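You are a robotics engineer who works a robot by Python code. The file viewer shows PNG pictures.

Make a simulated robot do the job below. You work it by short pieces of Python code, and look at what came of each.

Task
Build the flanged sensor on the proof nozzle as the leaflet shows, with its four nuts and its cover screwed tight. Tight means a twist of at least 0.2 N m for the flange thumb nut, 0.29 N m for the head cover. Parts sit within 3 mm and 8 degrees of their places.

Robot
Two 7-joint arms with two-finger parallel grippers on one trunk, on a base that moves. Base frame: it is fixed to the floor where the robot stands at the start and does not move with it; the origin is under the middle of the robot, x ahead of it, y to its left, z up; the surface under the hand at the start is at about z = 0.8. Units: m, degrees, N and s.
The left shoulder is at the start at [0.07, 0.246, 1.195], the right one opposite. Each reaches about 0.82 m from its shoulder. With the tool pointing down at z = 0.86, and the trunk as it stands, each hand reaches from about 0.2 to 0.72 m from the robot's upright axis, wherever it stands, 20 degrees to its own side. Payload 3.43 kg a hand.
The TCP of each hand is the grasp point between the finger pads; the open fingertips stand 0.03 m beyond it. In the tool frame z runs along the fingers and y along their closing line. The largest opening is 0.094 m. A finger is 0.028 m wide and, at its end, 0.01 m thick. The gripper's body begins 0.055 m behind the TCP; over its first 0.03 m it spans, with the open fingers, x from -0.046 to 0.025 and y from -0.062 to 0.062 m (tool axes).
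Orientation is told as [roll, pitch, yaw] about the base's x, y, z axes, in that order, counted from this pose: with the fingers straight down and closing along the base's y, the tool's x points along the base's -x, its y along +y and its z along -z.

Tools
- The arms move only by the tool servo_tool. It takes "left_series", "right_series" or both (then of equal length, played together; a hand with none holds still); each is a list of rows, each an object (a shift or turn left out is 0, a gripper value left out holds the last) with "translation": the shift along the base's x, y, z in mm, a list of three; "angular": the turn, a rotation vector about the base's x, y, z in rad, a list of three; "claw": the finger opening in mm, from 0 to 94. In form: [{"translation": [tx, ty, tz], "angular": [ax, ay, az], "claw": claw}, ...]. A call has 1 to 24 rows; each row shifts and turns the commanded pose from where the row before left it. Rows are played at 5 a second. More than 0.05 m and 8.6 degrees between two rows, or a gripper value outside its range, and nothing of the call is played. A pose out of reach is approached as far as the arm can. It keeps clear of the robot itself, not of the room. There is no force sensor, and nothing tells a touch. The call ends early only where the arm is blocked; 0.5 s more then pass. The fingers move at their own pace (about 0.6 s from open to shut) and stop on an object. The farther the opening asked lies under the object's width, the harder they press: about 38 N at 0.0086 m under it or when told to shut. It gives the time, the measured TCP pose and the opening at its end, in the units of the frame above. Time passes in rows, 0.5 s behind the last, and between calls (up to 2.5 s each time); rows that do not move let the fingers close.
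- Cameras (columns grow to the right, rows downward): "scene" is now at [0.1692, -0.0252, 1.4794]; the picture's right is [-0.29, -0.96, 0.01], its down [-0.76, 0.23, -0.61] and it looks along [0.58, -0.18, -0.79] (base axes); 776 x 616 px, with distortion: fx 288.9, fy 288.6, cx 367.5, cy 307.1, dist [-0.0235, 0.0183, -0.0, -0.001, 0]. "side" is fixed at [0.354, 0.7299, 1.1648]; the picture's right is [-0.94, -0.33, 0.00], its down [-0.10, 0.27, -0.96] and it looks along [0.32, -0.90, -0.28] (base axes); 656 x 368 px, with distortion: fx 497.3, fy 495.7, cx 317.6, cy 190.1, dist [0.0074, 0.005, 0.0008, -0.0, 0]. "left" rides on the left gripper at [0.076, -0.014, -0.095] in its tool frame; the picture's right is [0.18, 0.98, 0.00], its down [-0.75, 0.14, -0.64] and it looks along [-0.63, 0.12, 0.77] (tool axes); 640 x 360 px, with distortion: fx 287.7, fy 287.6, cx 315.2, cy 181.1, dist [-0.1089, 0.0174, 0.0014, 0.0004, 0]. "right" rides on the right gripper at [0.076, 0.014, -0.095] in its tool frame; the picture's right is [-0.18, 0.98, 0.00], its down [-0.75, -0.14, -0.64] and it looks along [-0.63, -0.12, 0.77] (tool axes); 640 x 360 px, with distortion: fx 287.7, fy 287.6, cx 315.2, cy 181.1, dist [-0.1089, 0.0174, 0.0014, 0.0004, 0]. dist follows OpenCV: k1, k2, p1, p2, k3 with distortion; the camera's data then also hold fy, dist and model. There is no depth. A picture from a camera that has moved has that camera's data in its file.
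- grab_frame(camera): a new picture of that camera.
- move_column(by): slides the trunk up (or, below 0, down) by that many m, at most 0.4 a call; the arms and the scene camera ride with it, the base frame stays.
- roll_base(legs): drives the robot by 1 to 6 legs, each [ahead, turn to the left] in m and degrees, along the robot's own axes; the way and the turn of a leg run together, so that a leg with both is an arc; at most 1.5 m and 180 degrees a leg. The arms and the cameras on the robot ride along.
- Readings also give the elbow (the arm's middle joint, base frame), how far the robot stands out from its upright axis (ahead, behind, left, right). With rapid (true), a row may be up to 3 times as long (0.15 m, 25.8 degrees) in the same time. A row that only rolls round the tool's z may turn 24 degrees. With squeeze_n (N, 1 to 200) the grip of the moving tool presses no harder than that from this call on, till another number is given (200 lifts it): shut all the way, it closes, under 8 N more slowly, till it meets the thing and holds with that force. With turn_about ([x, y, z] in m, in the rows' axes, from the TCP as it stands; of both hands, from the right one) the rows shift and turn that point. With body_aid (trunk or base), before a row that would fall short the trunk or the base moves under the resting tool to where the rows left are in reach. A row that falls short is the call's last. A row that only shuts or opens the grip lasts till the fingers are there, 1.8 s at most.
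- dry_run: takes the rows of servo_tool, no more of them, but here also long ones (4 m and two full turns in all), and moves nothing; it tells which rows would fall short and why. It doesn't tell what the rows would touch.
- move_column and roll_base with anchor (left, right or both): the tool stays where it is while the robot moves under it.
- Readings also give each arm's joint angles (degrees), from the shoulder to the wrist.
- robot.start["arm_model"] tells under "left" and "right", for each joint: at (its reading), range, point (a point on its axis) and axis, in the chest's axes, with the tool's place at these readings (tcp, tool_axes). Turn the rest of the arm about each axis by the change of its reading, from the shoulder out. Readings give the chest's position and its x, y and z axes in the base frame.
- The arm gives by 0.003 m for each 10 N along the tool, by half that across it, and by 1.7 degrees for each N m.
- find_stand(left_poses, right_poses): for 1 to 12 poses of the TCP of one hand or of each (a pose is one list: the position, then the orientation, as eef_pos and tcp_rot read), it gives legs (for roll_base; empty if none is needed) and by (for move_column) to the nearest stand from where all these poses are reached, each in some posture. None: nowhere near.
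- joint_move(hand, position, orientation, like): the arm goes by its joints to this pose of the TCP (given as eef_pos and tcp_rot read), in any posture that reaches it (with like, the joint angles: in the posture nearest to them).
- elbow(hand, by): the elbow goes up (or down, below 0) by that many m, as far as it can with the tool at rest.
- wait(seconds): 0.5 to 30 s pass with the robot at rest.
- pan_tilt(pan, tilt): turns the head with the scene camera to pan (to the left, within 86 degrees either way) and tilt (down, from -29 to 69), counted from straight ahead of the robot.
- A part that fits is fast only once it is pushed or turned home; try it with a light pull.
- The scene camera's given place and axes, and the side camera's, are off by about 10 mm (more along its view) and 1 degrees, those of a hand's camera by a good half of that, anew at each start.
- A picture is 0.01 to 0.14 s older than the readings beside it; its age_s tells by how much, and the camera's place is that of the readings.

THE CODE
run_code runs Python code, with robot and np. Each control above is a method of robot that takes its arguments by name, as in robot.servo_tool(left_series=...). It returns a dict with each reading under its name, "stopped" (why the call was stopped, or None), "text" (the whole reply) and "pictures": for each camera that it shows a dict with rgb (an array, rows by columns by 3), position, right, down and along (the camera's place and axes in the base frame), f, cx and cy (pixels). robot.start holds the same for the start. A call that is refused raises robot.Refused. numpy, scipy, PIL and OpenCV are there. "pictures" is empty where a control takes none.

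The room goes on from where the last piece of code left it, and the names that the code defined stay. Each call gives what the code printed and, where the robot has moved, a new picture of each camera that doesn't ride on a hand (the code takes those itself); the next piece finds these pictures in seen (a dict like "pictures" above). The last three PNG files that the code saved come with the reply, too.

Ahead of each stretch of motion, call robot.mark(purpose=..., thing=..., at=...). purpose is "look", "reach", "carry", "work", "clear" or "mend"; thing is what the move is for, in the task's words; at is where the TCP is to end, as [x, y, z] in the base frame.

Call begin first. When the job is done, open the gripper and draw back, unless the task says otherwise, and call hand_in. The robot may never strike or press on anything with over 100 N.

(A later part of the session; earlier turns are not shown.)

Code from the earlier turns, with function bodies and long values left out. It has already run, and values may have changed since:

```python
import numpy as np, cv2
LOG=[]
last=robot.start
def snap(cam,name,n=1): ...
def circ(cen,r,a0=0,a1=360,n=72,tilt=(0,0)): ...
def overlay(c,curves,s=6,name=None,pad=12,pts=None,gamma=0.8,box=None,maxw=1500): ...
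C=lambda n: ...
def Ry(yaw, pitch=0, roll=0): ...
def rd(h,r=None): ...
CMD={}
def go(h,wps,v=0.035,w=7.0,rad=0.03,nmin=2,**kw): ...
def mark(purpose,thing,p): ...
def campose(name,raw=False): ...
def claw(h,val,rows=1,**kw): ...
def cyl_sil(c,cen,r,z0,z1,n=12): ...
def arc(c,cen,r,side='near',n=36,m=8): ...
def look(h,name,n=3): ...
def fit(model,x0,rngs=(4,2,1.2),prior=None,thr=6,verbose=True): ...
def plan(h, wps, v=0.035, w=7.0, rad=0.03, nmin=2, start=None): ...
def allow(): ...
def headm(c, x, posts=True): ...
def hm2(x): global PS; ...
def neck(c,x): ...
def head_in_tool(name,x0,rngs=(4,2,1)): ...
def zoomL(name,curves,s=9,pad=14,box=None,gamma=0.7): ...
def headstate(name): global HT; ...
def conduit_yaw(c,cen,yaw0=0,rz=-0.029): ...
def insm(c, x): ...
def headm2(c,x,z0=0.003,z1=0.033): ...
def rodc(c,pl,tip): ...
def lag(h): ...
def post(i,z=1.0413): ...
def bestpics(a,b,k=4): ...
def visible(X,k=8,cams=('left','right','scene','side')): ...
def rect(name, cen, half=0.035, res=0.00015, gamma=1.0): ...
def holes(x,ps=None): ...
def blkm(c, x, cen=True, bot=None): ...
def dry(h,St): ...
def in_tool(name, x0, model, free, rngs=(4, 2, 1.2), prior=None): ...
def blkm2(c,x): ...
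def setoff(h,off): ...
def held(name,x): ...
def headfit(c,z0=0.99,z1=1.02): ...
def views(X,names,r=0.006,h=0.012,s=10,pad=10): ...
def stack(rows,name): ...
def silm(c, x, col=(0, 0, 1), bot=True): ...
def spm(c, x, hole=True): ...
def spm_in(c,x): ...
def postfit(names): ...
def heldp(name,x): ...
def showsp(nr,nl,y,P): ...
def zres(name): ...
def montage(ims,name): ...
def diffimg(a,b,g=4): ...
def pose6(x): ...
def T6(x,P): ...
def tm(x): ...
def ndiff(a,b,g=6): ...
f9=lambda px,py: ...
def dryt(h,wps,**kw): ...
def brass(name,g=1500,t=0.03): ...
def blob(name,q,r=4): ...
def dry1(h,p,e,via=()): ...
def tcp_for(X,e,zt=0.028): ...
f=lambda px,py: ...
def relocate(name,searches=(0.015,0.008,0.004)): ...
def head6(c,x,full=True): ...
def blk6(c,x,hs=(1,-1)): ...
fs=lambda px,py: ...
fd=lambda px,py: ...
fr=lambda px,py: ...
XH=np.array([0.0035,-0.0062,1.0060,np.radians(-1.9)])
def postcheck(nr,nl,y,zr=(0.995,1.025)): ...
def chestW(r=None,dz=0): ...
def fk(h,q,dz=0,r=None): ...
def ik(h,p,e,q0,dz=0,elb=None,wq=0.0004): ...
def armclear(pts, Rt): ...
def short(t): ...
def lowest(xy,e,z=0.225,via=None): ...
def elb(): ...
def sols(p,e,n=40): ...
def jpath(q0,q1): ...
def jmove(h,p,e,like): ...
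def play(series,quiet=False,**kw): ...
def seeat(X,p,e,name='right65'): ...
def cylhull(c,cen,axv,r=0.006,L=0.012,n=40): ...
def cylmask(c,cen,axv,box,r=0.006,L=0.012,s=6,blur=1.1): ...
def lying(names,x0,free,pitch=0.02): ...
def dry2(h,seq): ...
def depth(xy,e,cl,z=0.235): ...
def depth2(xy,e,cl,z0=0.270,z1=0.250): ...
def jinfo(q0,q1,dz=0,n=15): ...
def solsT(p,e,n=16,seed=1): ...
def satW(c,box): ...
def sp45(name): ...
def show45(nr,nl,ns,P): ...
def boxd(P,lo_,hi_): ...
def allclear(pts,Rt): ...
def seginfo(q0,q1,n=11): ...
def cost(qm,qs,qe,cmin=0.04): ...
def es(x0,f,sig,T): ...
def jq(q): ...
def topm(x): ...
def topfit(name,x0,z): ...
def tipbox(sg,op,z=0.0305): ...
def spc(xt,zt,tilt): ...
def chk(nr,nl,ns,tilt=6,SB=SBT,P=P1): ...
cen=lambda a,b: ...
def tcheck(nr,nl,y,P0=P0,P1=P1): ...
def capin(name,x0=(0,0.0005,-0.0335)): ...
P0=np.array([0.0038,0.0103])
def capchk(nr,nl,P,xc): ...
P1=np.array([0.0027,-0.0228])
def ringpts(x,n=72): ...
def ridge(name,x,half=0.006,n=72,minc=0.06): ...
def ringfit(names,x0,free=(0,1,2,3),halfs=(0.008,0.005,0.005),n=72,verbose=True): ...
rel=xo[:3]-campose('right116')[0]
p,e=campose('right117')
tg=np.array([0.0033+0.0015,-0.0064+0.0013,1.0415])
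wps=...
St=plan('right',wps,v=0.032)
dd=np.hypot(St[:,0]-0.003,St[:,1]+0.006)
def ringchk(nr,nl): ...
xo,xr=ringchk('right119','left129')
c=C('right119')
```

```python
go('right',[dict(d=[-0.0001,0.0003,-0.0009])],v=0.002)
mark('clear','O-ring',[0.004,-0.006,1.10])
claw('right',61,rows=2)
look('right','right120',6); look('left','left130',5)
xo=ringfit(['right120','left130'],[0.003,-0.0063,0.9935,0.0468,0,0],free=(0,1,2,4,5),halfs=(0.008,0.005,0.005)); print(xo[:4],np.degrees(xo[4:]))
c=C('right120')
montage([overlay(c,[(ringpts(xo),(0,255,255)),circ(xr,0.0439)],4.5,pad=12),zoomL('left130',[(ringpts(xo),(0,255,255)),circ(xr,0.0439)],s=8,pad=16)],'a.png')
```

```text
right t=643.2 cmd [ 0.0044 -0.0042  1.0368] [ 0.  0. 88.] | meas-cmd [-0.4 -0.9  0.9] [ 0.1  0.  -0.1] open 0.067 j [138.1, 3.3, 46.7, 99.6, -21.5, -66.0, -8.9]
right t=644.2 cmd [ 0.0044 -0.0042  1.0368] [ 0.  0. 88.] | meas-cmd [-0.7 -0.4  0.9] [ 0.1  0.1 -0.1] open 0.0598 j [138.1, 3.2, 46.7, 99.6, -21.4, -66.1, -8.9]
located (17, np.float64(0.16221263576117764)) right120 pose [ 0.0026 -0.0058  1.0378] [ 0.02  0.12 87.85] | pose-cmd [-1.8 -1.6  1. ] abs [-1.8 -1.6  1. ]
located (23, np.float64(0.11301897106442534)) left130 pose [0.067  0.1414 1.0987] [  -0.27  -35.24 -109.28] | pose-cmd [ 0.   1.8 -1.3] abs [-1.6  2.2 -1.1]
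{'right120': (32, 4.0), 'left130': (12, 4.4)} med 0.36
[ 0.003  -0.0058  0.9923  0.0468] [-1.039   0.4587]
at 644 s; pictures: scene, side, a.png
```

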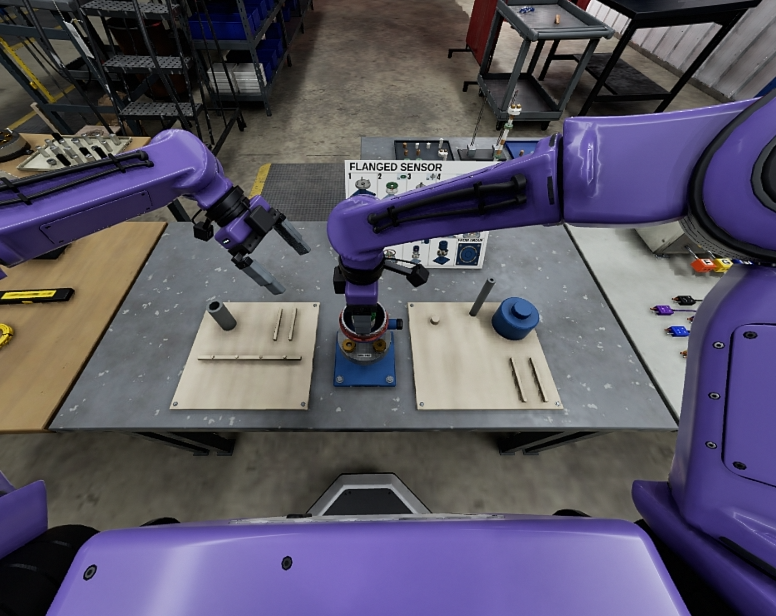

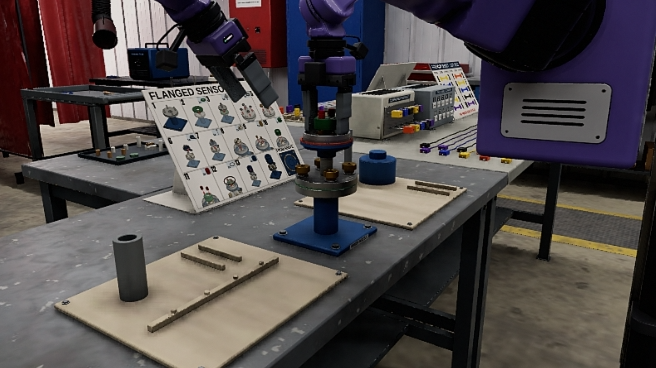

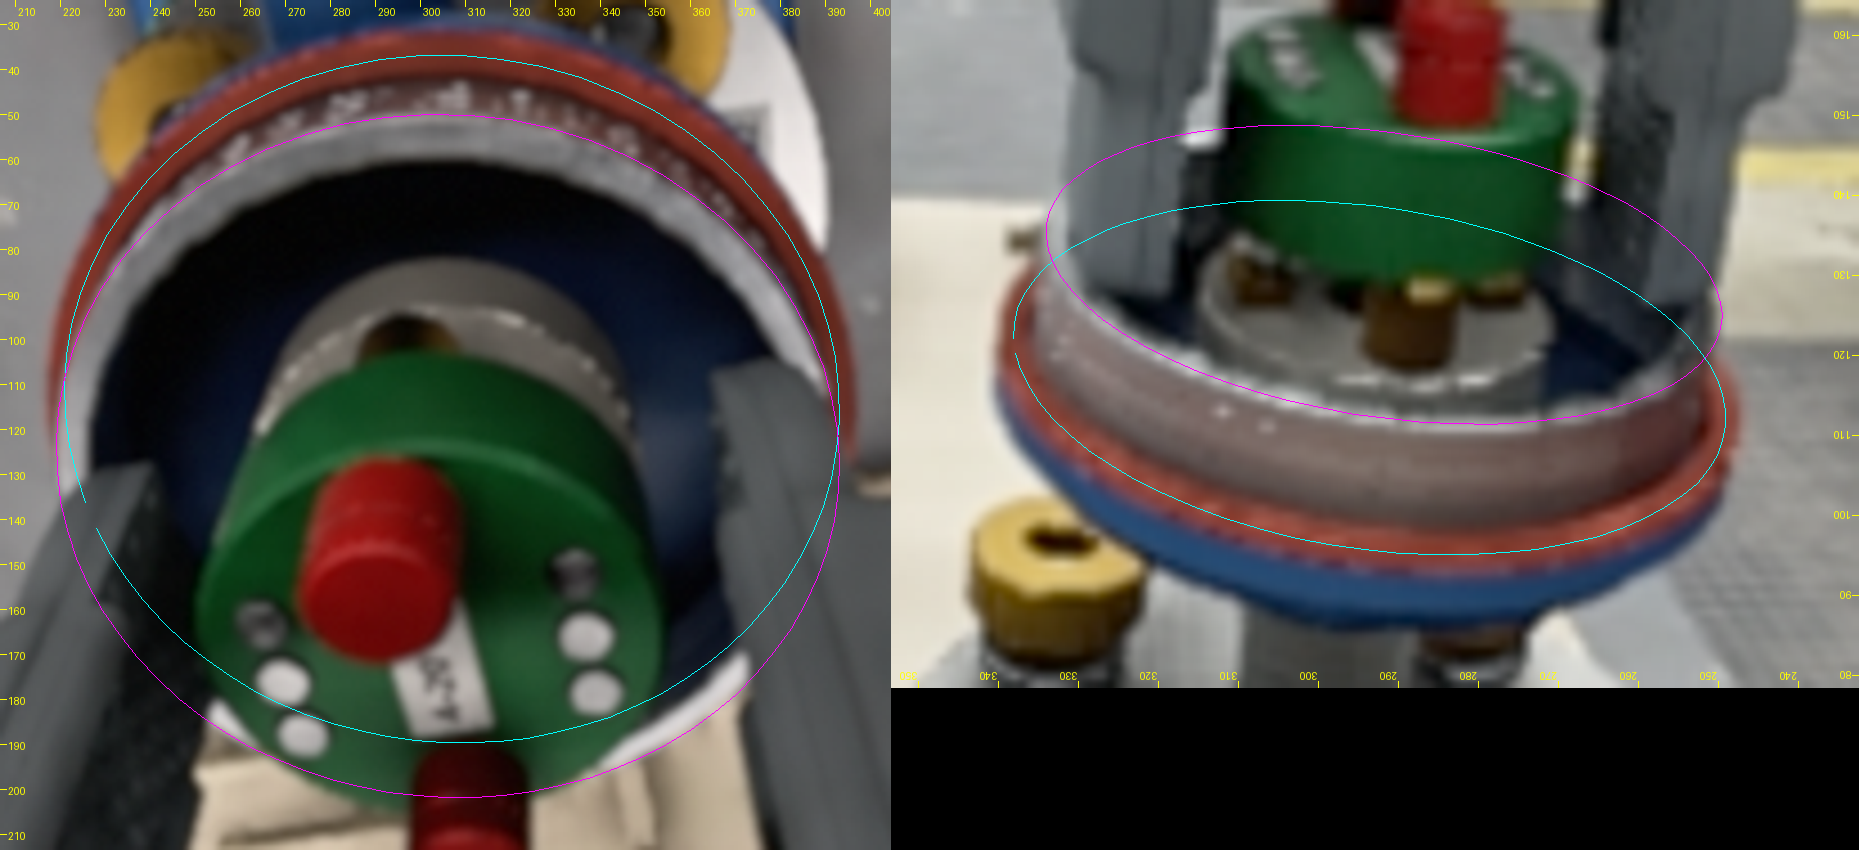

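```python
out=[]
for L_ in LOG:
    if 'cmd' not in L_: continue
    for h in('left','right'):
        try:
            p,e=rd(h,L_); cm=L_['cmd'][h]; dy=(e[2]-cm['e'][2]+180)%360-180
            if abs(cm['p'][0])<0.08 and abs(cm['p'][1])<0.08 and cm['p'][2]<1.0 and cm['claw']<15 and dy>0.35: out.append((round(L_['time']),h,round(float(dy),2),round(float(cm['e'][2])),L_[h+'_opening'],round(float(cm['claw']),1)))
        except Exception as ex: pass
print(out[:80]); print(allow()); print(last['text'][:1500])
```

```text
[(94, 'left', 0.7, -50, 0.0258, 10.0), (135, 'left', 0.5, -55, 0.0256, 10.0), (136, 'left', 0.7, -126, 0.0257, 10.0), (138, 'left', 0.8, -197, 0.0257, 10.0), (140, 'left', 0.7, -268, 0.0258, 10.0), (140, 'left', 0.7, -268, 0.0257, 0.0), (141, 'left', 0.7, -275, 0.0257, 0.0), (158, 'left', 0.4, 85, 0.0258, 10.0), (160, 'left', 0.4, 85, 0.0258, 10.0), (164, 'left', 0.8, -272, 0.0258, 10.0), (174, 'left', 0.5, -272, 0.0254, 10.0), (184, 'left', 0.7, -272, 0.0257, 10.0), (194, 'left', 1.3, -264, 0.0258, 10.0), (196, 'left', 0.9, -278, 0.0257, 10.0), (201, 'left', 0.8, -278, 0.0261, 0.0), (218, 'left', 0.7, 93, 0.0255, 10.0), (219, 'left', 0.7, 93, 0.0255, 10.0), (223, 'left', 0.5, -274, 0.0255, 10.0), (234, 'left', 0.5, -274, 0.0255, 10.0), (244, 'left', 0.6, -274, 0.0259, 10.0), (254, 'left', 0.8, -274, 0.0256, 10.0), (256, 'left', 1.0, -282, 0.0256, 10.0), (272, 'left', 0.7, 93, 0.0258, 10.0), (274, 'left', 0.6, 93, 0.0258, 10.0), (278, 'left', 0.5, -273, 0.026, 10.0), (288, 'left', 0.6, -273, 0.0257, 10.0), (298, 'left', 0.6, -273, 0.0258, 10.0), (308, 'left', 1.3, -273, 0.0258, 10.0), (311, 'left', 1.4, -273, 0.0259, 0.0)]
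["right joints allow a turn about the tool's z of: [100.0, -220.0]"]
time: 644.2
left_eef_pos: [0.7351, -0.0051, 1.0994]
left_tcp_rot: [-0.4, -35.3, -123.3]
left_opening: 0.0925
left_joint angles: [119.0, 47.2, 62.4, 92.0, -11.6, -87.2, -52.1]
left_elbow: [0.5422, 0.3415, 1.2873]
right_eef_pos: [0.638, -0.1311, 1.0377]
right_tcp_rot: [0.1, 0.1, 73.9]
right_opening: 0.0598
right_joint angles: [138.1, 3.2, 46.7, 99.6, -21.4, -66.1, -8.9]
right_elbow: [0.3925, -0.3222, 1.3962]
right joints allow a turn about the tool's z of: [100.0, -220.0]
trunk travel left (down, up): [-0.775, 0.065]
robot x, y, heading: [0.1792, -0.0204, -13.6]
stands out: [0.636, 0.271, 0.519, 0.316]
chest position: [0.2066, -0.0284, 1.1981]
chest axes: [[0.9705, -0.2399, -0.0249], [0.24, 0.9708, -0.0001], [0.0242, -0.0059, 0.9997]]
head pan, tilt: [-0.1, 54.9]
at 644 s; pictures: none, as the robot has not moved
```

```python
P_=np.array([0.0035,-0.005,1.10])
seq=[(P_,(0,0,88),61)]+[(P_,(0,0,y_),61) for y_ in np.arange(100,290,10)]
print(dry2('right',seq)[:500])
seq=[(P_,(0,0,88),61)]+[(P_,(0,0,y_),61) for y_ in np.arange(70,-170,-12)]
print(dry2('right',seq)[:500])
CV=np.array([0.0935,-0.4013,0.8868])
print(visible(CV,10))
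cl=C('left130'); print('left cam',cl['position'])
ims=[overlay(C(n),[circ(CV,0.022),circ([CV[0],CV[1],0.869],0.022),circ([CV[0],CV[1],0.869],0.049),circ([CV[0],CV[1],0.8066],0.049)],s_,pad=10) for n,s_ in(('scene18',8),('side29',10),('right0',4))]
montage(ims,'a.png')
```

```text
every row is in reach
right hand would fall short: row 19, 20, 21 (row 19: the arm would meet the robot's body; short by 0.0 m and 9.0 degrees; another posture of the arm reaches the last pose; with body_aid the robot looks for a place from which the rows are in reach)
[(0.73, 'right117', [30.0, 228.0]), (1.73, 'right50', [18.0, 221.0]), (1.75, 'right10', [32.0, 209.0]), (1.75, 'right11', [32.0, 210.0]), (1.75, 'right12', [31.0, 210.0]), (1.75, 'right49', [29.0, 210.0]), (1.75, 'right51', [33.0, 210.0]), (1.75, 'right52', [33.0, 209.0]), (1.75, 'right53', [33.0, 209.0]), (1.75, 'right9', [32.0, 209.0])]
left cam [0.0887 0.2563 1.1309]
at 644 s; pictures: scene, side, a.png
```

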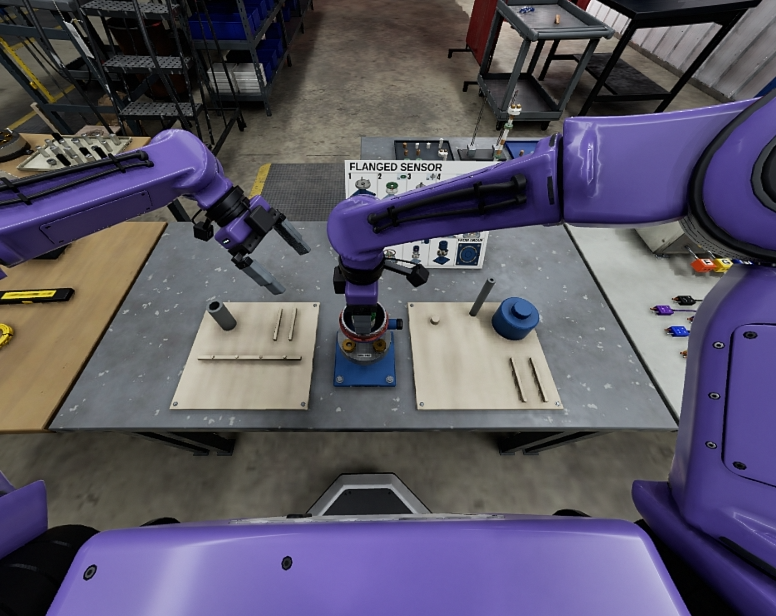

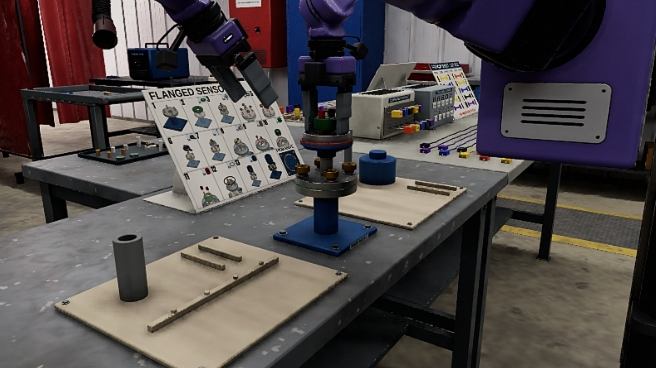

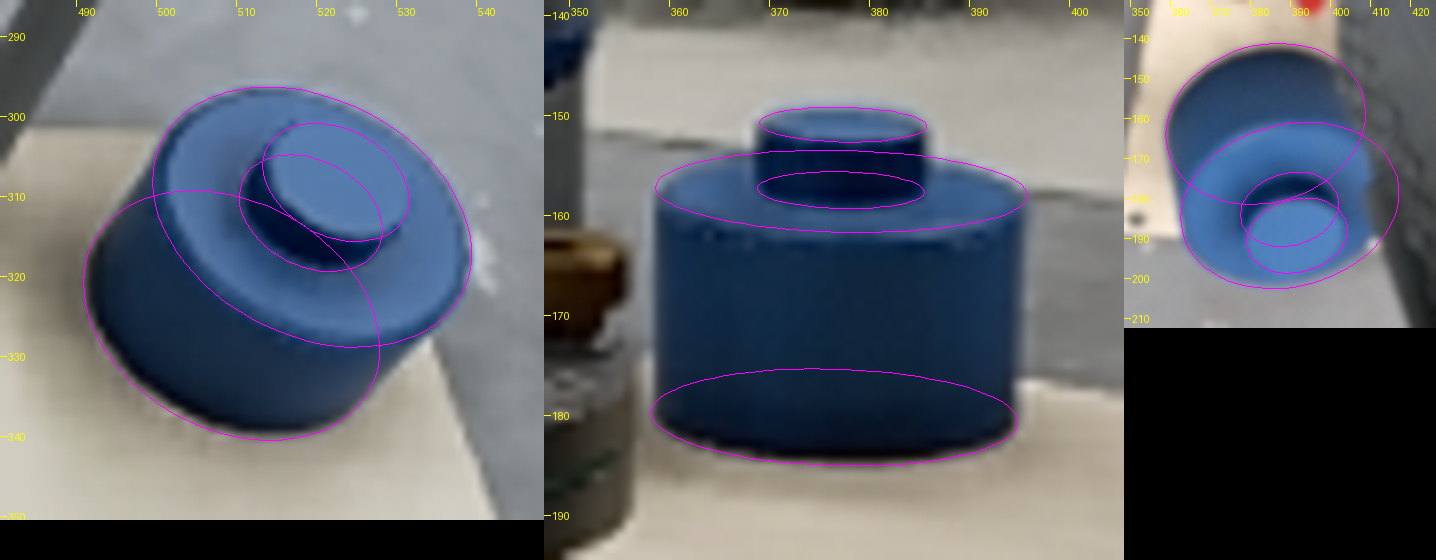

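```python
p0=CMD['right']['p'].copy(); tg=np.array([CV[0]+0.001,CV[1]+0.001,0.938])
wps=[dict(p=[p0[0],p0[1],1.105],v=0.016,rad=0.012),dict(p=[0.07,-0.35,1.09],yaw=135,claw=62,rad=0.07),dict(p=tg+[0,0,0.04],yaw=140,rad=0.03),dict(p=tg,v=0.02)]
print(dryt('right',wps))
St=plan('right',wps); print(np.c_[np.hypot(St[:,0]-0.003,St[:,1]+0.006),St[:,2],np.hypot(St[:,0]-0.13,St[:,1]+0.3075)].round(3).tolist())
mark('reach','cover',[CV[0],CV[1],0.9025])
play({'right':St})
look('right','right121',4); look('left','left131',5); snap('scene','scene19',8); snap('side','side30',6)
def covm(c,x):  # u,v,ztop,rk,zbody,R
    return [(c,circ(x[:3],x[3],n=48),{}),(c,circ([x[0],x[1],x[4]],x[5],n=72),{})]
c=C('right121'); xv=np.r_[CV,0.022,0.869,0.049]
y=fit(lambda y:covm(c,np.r_[y[:2],xv[2],y[2],xv[4],y[3]]),[CV[0],CV[1],0.022,0.049],rngs=(4,2,1)); print(y); xv=np.r_[y[:2],xv[2],y[2],xv[4],y[3]]
xo=ringfit(['left131','scene19'],[0.003,-0.0063,0.993,0.0468,0,0],free=(0,1,2,4,5),halfs=(0.005,0.005)); print(xo[:4],np.degrees(xo[4:]))
montage([overlay(c,[m[1] for m in covm(c,xv)],4,pad=20),zoomL('left131',[(ringpts(xo),(0,255,255)),circ(XH[:3],0.0439),circ(np.r_[P0,1.046],0.006),circ(np.r_[P1,1.046],0.006)],s=8,pad=16)],'a.png')
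```

```text
every row is in reach
[[0.002, 1.04, 0.328], [0.002, 1.049, 0.328], [0.002, 1.064, 0.328], [0.002, 1.08, 0.328], [0.002, 1.096, 0.328], [0.024, 1.104, 0.304], [0.058, 1.102, 0.27], [0.092, 1.101, 0.237], [0.127, 1.1, 0.205], [0.161, 1.098, 0.172], [0.195, 1.097, 0.141], [0.229, 1.095, 0.112], [0.264, 1.094, 0.087], [0.298, 1.091, 0.07], [0.331, 1.081, 0.066], [0.358, 1.062, 0.074], [0.378, 1.034, 0.083], [0.393, 1.003, 0.091], [0.402, 0.975, 0.097], [0.405, 0.954, 0.099], [0.405, 0.942, 0.099], [0.405, 0.938, 0.099]]
right t=649.2 cmd [ 0.0945 -0.4003  0.938 ] [  0.   0. 140.] | meas-cmd [ 0.1 -0.8 -2. ] [-0.2 -0.2  0. ] open 0.0617 j [118.5, 57.2, 41.2, 88.4, -51.3, -77.7, -96.6]
located (14, np.float64(0.1952942738170782)) right121 pose [ 0.0941 -0.4012  0.9376] [ -0.11  -0.19 139.96] | pose-cmd [-0.4 -0.9 -0.4] abs [-0.4 -0.9 -0.4]
located (22, np.float64(0.14065090438575406)) left131 pose [0.0675 0.1412 1.0986] [  -0.3   -35.23 -109.27] | pose-cmd [ 0.4  1.6 -1.4] abs [-1.2  2.  -1.2]
fit n [27, 59] med|r| 0.24
[ 0.0947 -0.4035  0.0207  0.0478]
{'left131': (14, 4.6), 'scene19': (40, 6.9)} med 0.13
[ 0.003  -0.0067  0.9936  0.0468] [-1.2107  2.7027]
at 649 s; pictures: scene, side, a.png
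```

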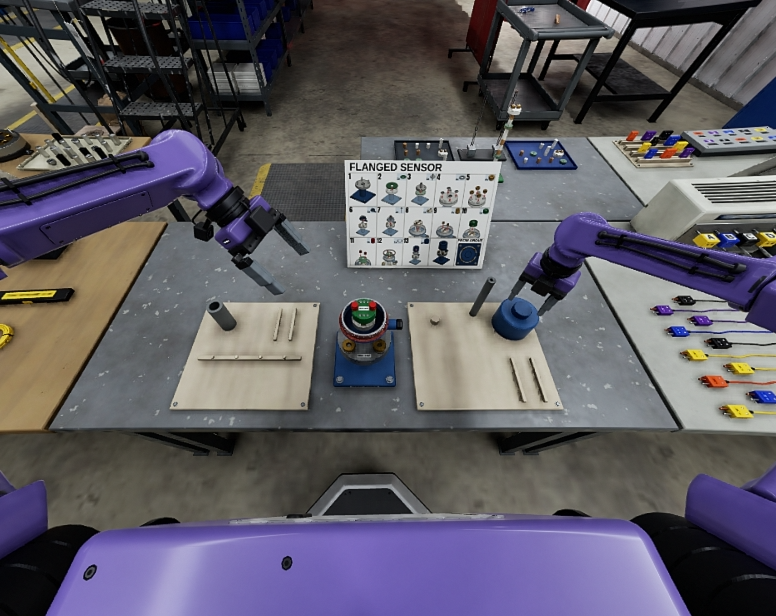

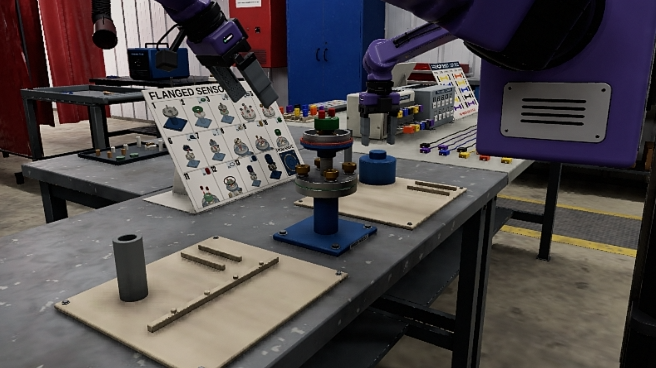

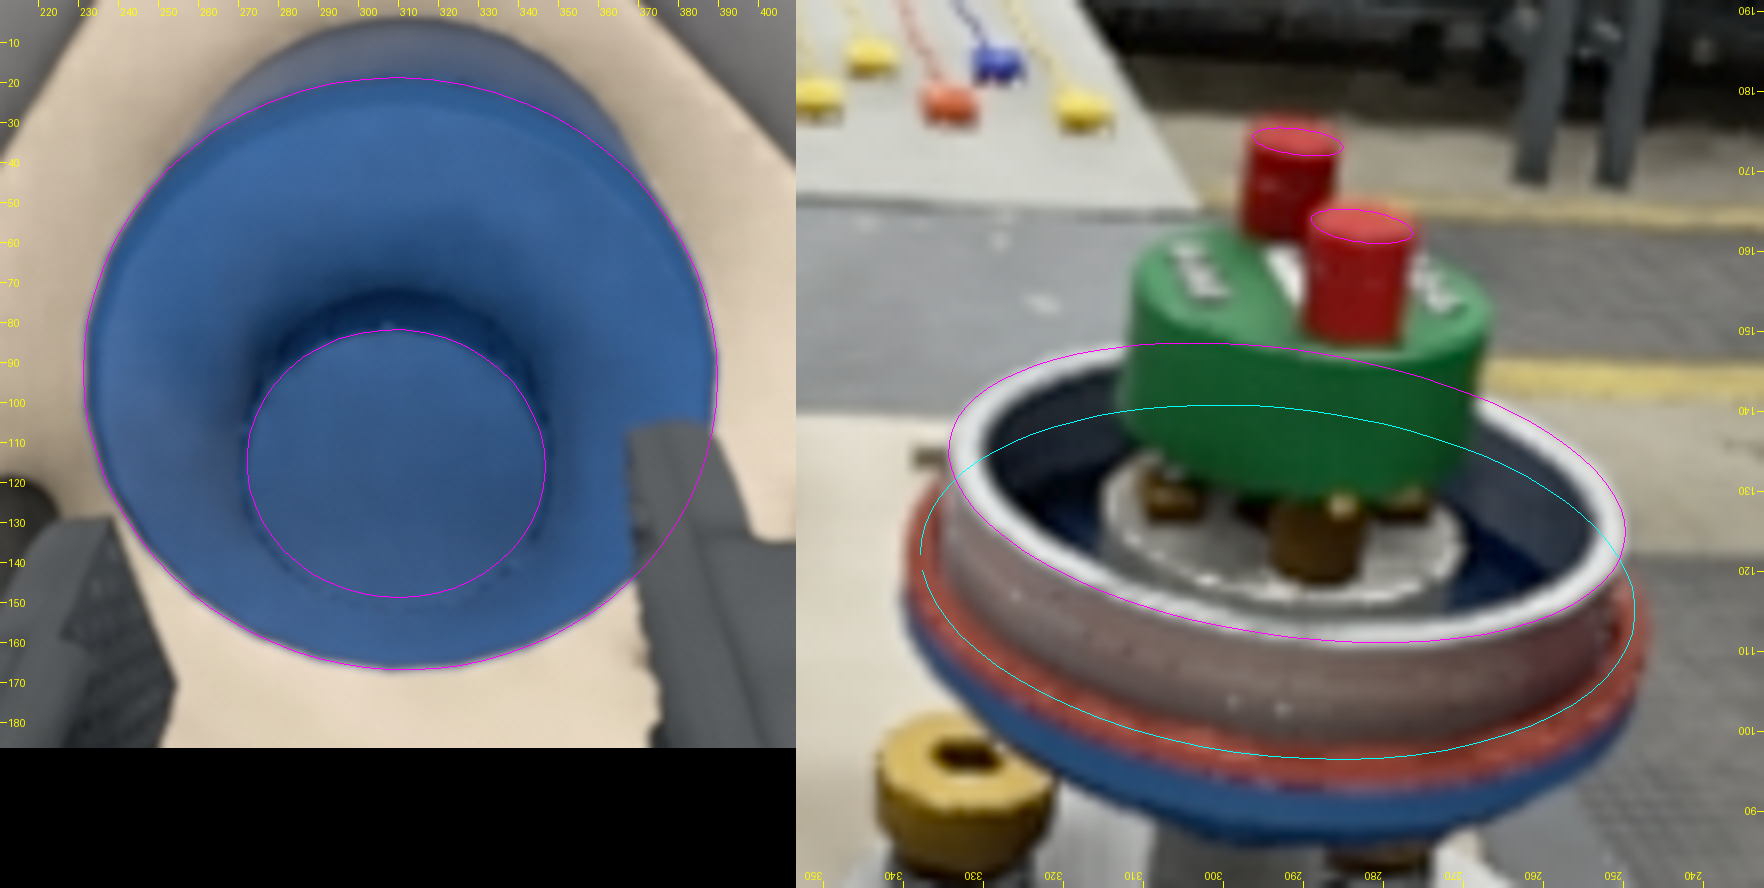

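```python
c=C('right121'); cs=C('side30'); cc=C('scene19')
def covfull(c,x,z0=0.8066):
    o=[(c,circ(x[:3],x[3],n=48),{}),(c,arc(c,[x[0],x[1],x[4]],x[3],'near',n=20,m=15),{}),(c,arc(c,[x[0],x[1],x[4]],x[5],'far',n=50),{}),(c,arc(c,[x[0],x[1],z0],x[5],'near',n=30),{})]
    return o+[(c,k,{}) for k in cyl_sil(c,x[:2],x[5],z0+0.005,x[4]-0.005)]
x1=fit(lambda x:covfull(c,x),xv,rngs=(4,2,1)); print('right only',x1)
x2=fit(lambda x:covfull(c,x)+covfull(cs,x)+covfull(cc,x),x1,rngs=(2,1.2,1)); print('all',x2)
montage([overlay(c,[m[1] for m in covfull(c,x1)],4.5,pad=10),overlay(cs,[m[1] for m in covfull(cs,x1)],14,pad=6)],'a.png')
```

```text
fit n [26, 9, 44, 30, 12, 12] med|r| 0.19
right only [ 0.0941 -0.4027  0.8845  0.0208  0.867   0.0483]
fit n [27, 8, 44, 30, 12, 12, 45, 20, 32, 30, 12, 12, 39, 20, 41, 30, 12, 12] med|r| 0.19
all [ 0.0943 -0.4029  0.8862  0.0211  0.8676  0.0482]
at 649 s; pictures: a.png
```

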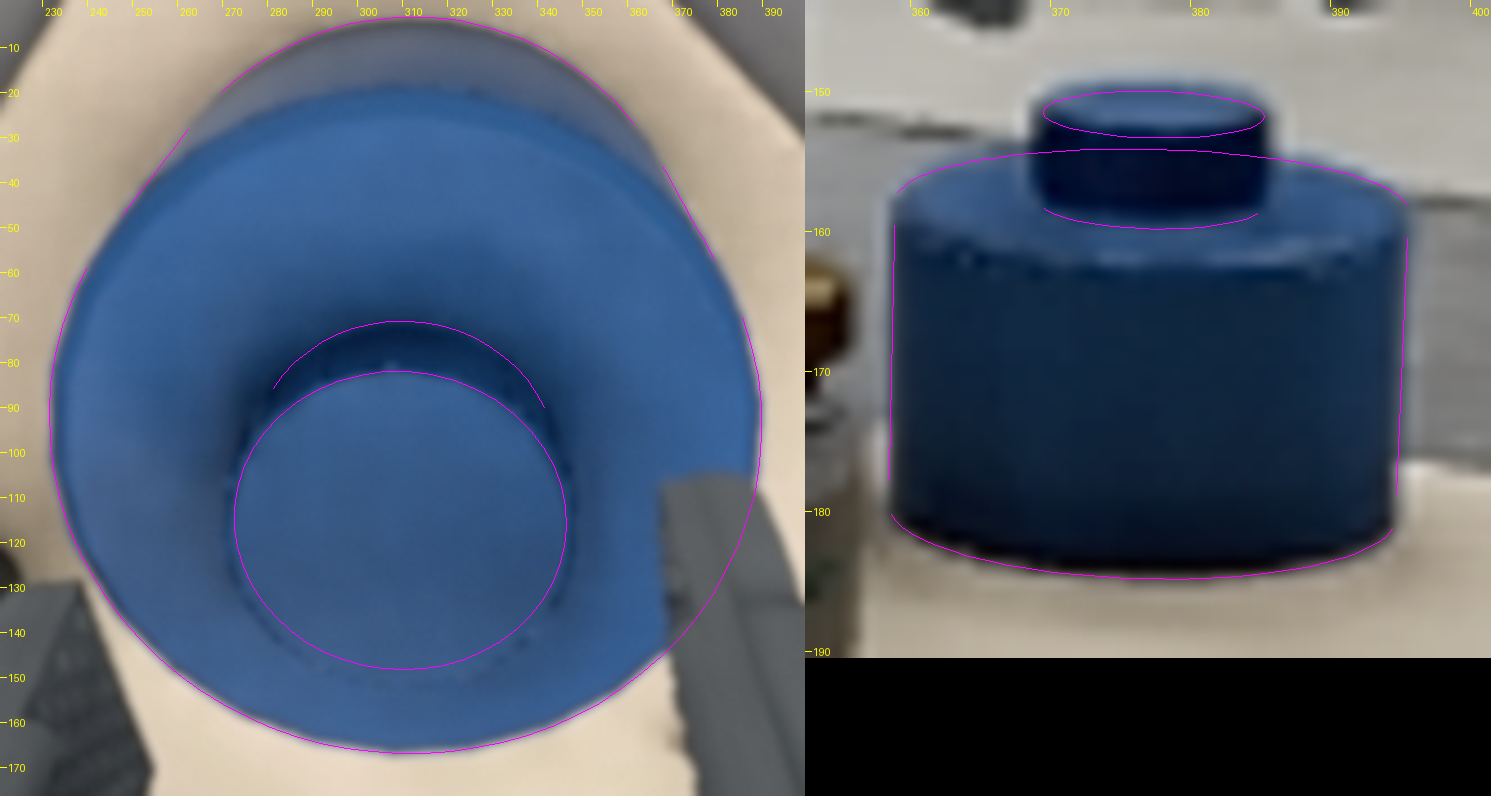

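```python
XV=np.array([0.0942,-0.4028,0.8855,0.021,0.8672,0.0483])
go('right',[dict(p=[0.0947,-0.4019,0.9025],claw=54)],v=0.011)
look('right','right122',4); c=C('right122')
def covxy(c,x0,z0=0.8066,extra=()):
    f=lambda y:np.r_[y[:2],x0[2:]]
    return fit(lambda y:[m for i,m in enumerate(covfull(c,f(y),z0)) if i!=1],x0[:2],rngs=(3,1.5,1))
y=covxy(c,XV); d=y-campose('right122')[0][:2]; print(y,d*1e3)
overlay(c,[m[1] for m in covfull(c,np.r_[y,XV[2:]])],4.5,pad=10).save('a.png')
```

```text
right t=650.9 cmd [ 0.0947 -0.4019  0.9025] [  0.   0. 140.] | meas-cmd [-0.9  0.6 -2.3] [ 0.1 -0.4  0.3] open 0.0537 j [113.7, 55.3, 40.6, 86.0, -53.0, -72.3, -99.4]
located (5, np.float64(0.24673594739761864)) right122 pose [ 0.094  -0.4023  0.9014] [  0.2   -0.35 140.3 ] | pose-cmd [-0.7 -0.4 -1.1] abs [-0.7 -0.4 -1.1]
fit n [23, 33, 30, 12, 12] med|r| 0.18
[ 0.0946 -0.4027] [ 0.5846 -0.4413]
at 651 s; pictures: scene, side, a.png
```

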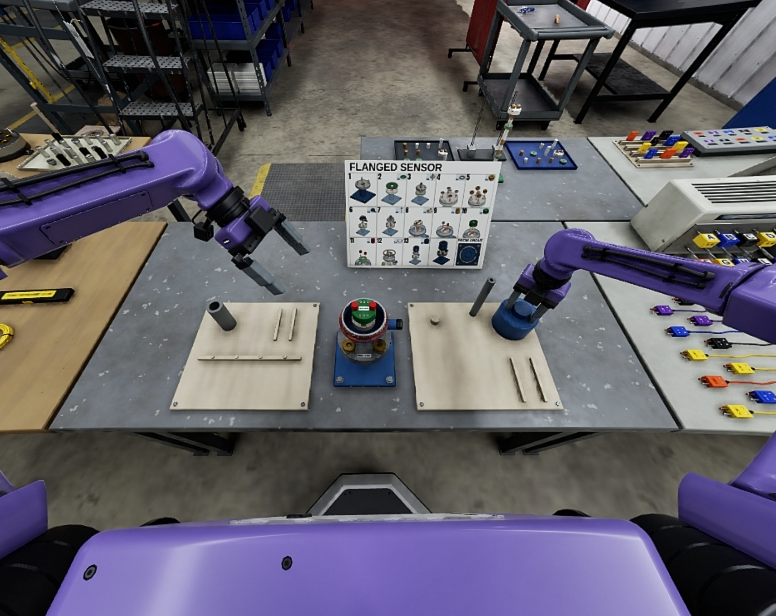

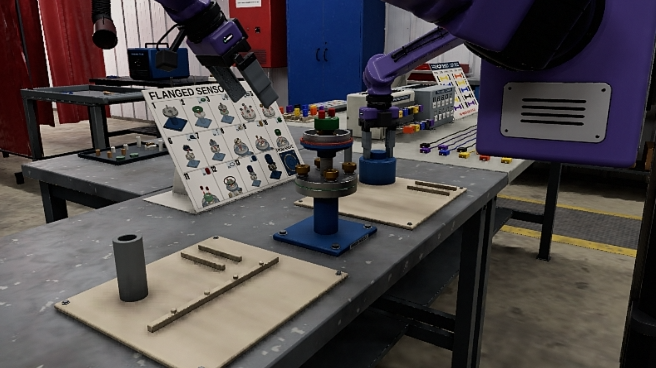

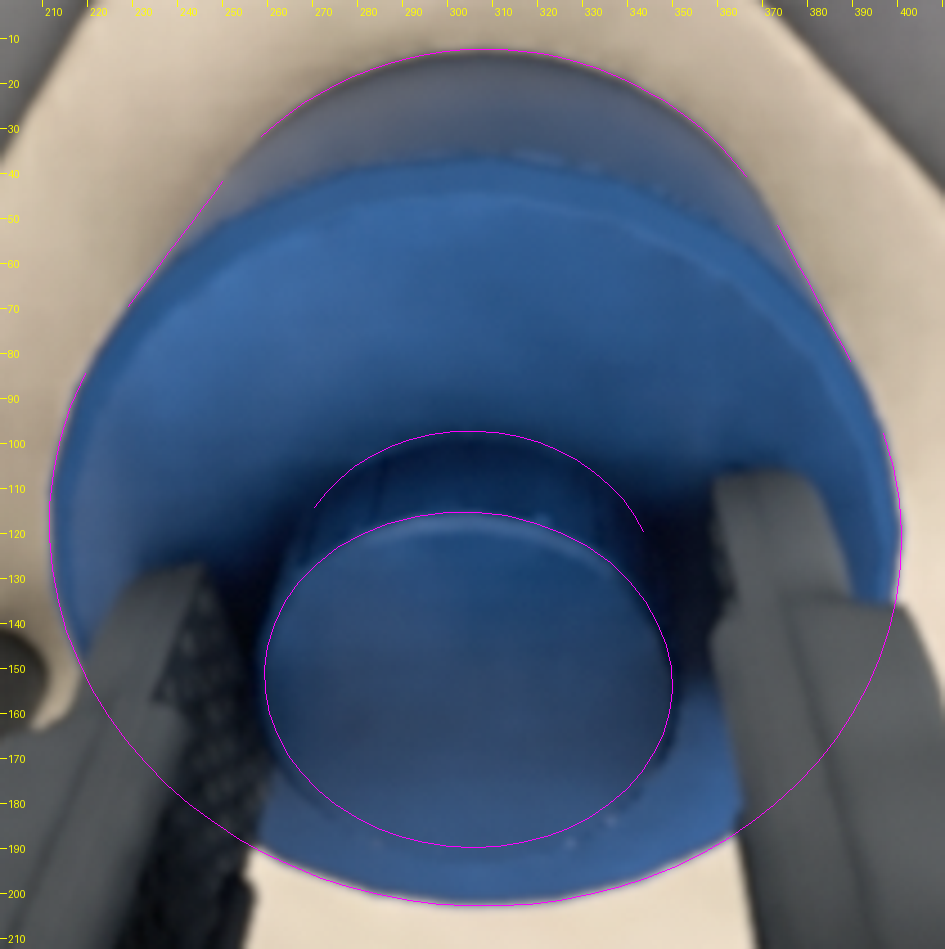

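```python
s=CMD['right']; p=s['p']+[0.0004,-0.0003,0.0003]
play({'right':np.array([np.r_[p,s['e'],50]]+[np.r_[p,s['e'],0]]*4)},squeeze_n=30)
look('right','right123',4); c=C('right123')
y=covxy(c,XV); pz=campose('right123'); print(y,(y-pz[0][:2])*1e3)
dz0=0.9015
xin0=np.r_[0,0,XV[2]-dz0,XV[3],XV[4]-dz0,XV[5]]; ZB=0.8066-dz0
def covin(name,x0):
    return in_tool(name,x0,lambda c,x:[m for i,m in enumerate(covfull(c,x,ZB+x[4]-xin0[4])) if i!=1],[0,1,2,4],rngs=(3,1.5,1))
xin,cw=covin('right123',xin0); print(xin*1e3,ZB)
overlay(cw,[m[1] for m in covfull(cw,xin,ZB+xin[4]-xin0[4])],4.5,pad=10).save('a.png')
```

```text
right t=652.3 cmd [ 0.0951 -0.4022  0.9028] [  0.   0. 140.] | meas-cmd [-0.1 -1.  -0.8] [ 0.2 -0.5  0. ] open 0.0431 j [113.7, 55.3, 40.6, 85.7, -52.8, -72.3, -99.4]
located (13, np.float64(0.14999887190494537)) right123 pose [ 0.0947 -0.4037  0.9015] [  0.04  -0.46 140.06] | pose-cmd [-0.4 -1.5 -1.3] abs [-0.4 -1.5 -1.3]
fit n [15, 34, 30, 12, 12] med|r| 0.26
[ 0.0946 -0.4035] [-0.1205  0.177 ]
fit n [14, 35, 30, 12, 12] med|r| 0.18
[  0.0345  -0.3156 -15.4565  21.     -34.4471  48.3   ] -0.09489999999999998
at 652 s; pictures: scene, side, a.png
```

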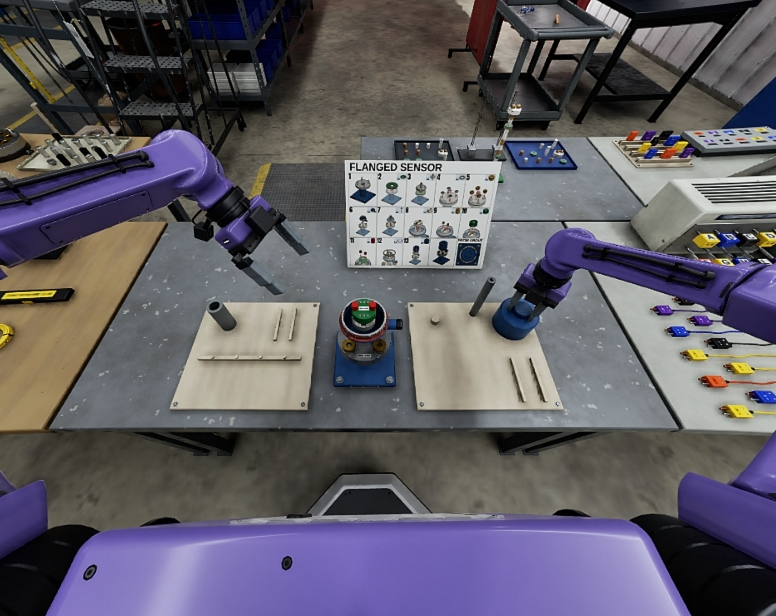

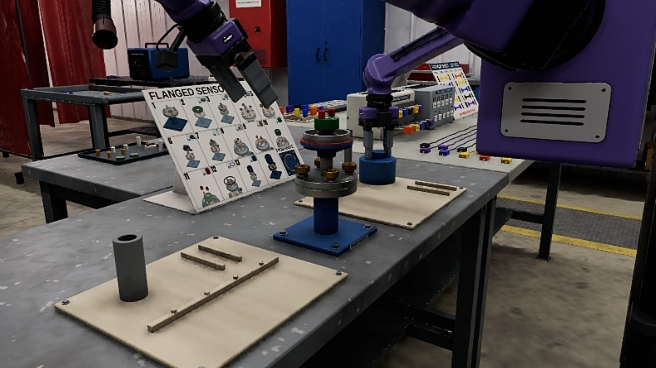

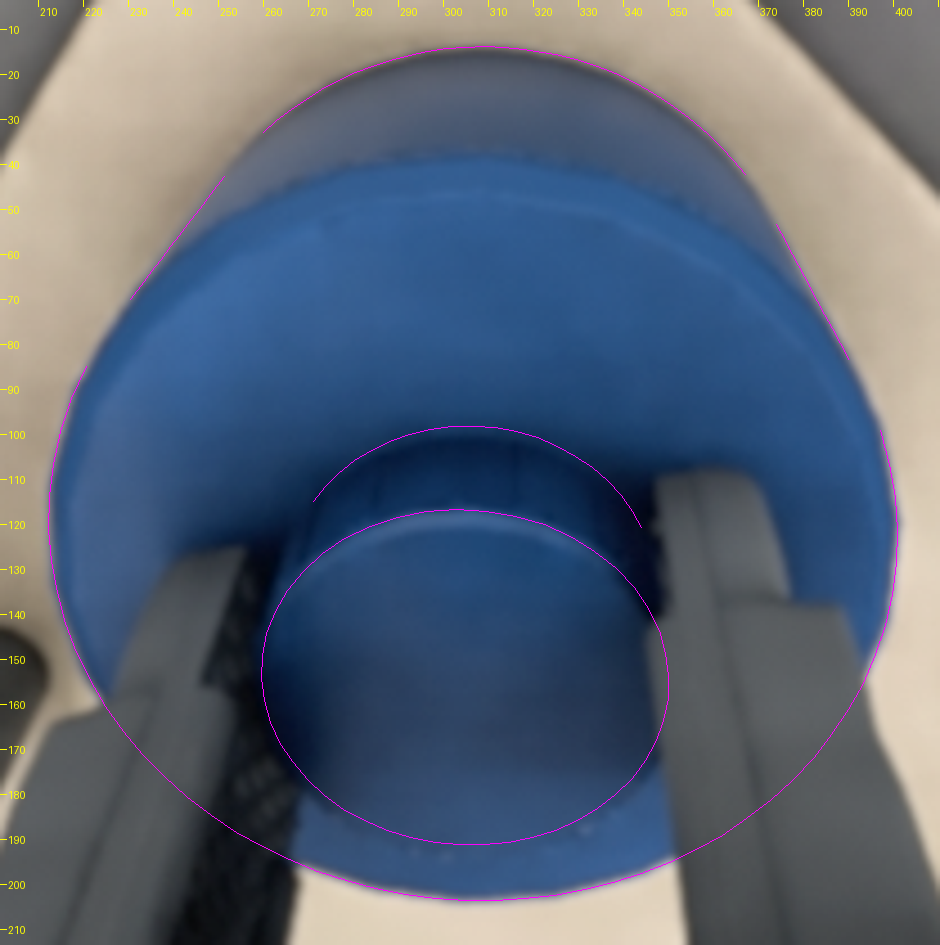

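```python
AXH=np.array([0.0032,-0.0063]); p0=CMD['right']['p'].copy(); tg=np.r_[AXH+[0.0012,0.0012],1.108]
wps=[dict(p=p0+[-0.003,-0.002,0.06],v=0.018,rad=0.03),dict(p=[0.06,-0.385,1.13],yaw=155,rad=0.06),dict(p=[0.015,-0.12,1.175],yaw=222,rad=0.05),dict(p=[tg[0],tg[1],1.172],yaw=235,rad=0.018),dict(p=tg,v=0.012)]
St=plan('right',wps,v=0.032); print(np.c_[np.hypot(St[:,0]-0.003,St[:,1]+0.006),St[:,2]-0.095,np.hypot(St[:,0]-0.13,St[:,1]+0.3075),St[:,5]].round(3).tolist())
t=dryt('right',wps); print(t)
if 'every row is in reach' not in t: raise RuntimeError('reach')
mark('carry','cover',[AXH[0],AXH[1],1.098])
play({'right':St}); print(allow())
look('right','right124',5); look('left','left132',5); snap('scene','scene20',8); snap('side','side31',6)
xin2,cw=covin('right124',xin); print(xin2*1e3)
p,e=campose('right124'); Rt=Ry(e[2],e[1],e[0])@Ry(90).T; bot=p+Rt@np.r_[xin2[:2],ZB]; print('cover bottom',bot)
def covcur(c,bot): return [circ(bot,0.0483),circ(bot+[0,0,0.0606],0.0483)]+cyl_sil(c,bot,0.0483,bot[2],bot[2]+0.06)
cl=C('left132'); cc=C('scene20')
montage([zoomL('left132',covcur(cl,bot)+[(circ(np.r_[AXH,1.006],0.0439),(0,255,255)),(circ(np.r_[AXH,0.993],0.0488),(0,255,255))],s=7,pad=10),overlay(cc,covcur(cc,bot)+[(circ(np.r_[AXH,0.993],0.0488),(0,255,255))],9,pad=14)],'a.png')
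```

```text
[[0.407, 0.811, 0.101, 140.0], [0.407, 0.822, 0.102, 140.0], [0.407, 0.838, 0.102, 140.002], [0.407, 0.859, 0.103, 140.324], [0.405, 0.884, 0.103, 141.601], [0.401, 0.914, 0.103, 144.152], [0.396, 0.944, 0.102, 146.872], [0.392, 0.975, 0.103, 149.591], [0.384, 1.004, 0.101, 153.212], [0.365, 1.028, 0.093, 159.076], [0.339, 1.041, 0.084, 165.87], [0.312, 1.047, 0.082, 172.664], [0.285, 1.051, 0.089, 179.458], [0.258, 1.056, 0.102, 186.252], [0.231, 1.061, 0.12, 193.046], [0.203, 1.065, 0.141, 199.84], [0.176, 1.07, 0.164, 206.634], [0.148, 1.074, 0.189, 213.428], [0.117, 1.077, 0.217, 219.775], [0.086, 1.079, 0.245, 224.841], [0.055, 1.078, 0.274, 228.675], [0.024, 1.078, 0.304, 232.173], [0.002, 1.07, 0.325, 234.736], [0.002, 1.057, 0.327, 235.0], [0.002, 1.045, 0.327, 235.0], [0.002, 1.033, 0.327, 235.0], [0.002, 1.022, 0.327, 235.0], [0.002, 1.015, 0.327, 235.0], [0.002, 1.013, 0.327, 235.0]]
every row is in reach
right t=659.1 cmd [ 0.0044 -0.0051  1.108 ] [  0.   0. 235.] | meas-cmd [-0.2  0.8 -0.6] [-0.3  0.   0.2] open 0.0431 j [122.7, 17.3, 72.7, 96.9, -31.5, -96.4, -133.3]
["right joints allow a turn about the tool's z of: [230.0, -80.0]"]
located (25, np.float64(0.1538068635952383)) right124 pose [ 0.0037 -0.0047  1.1078] [  -0.21    0.05 -124.88] | pose-cmd [-0.7  0.4 -0.2] abs [-0.7  0.4 -0.2]
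located (30, np.float64(0.16305709532089435)) left132 pose [0.0677 0.1412 1.0988] [  -0.35  -35.22 -109.19] | pose-cmd [ 0.7  1.6 -1.2] abs [-0.9  2.  -1. ]
fit n [19, 34, 23, 10, 12] med|r| 0.27
[  0.2005  -0.3718 -15.3291  21.     -33.9681  48.3   ]
cover bottom [ 0.0035 -0.004   1.0129]
at 659 s; pictures: scene, side, a.png
```

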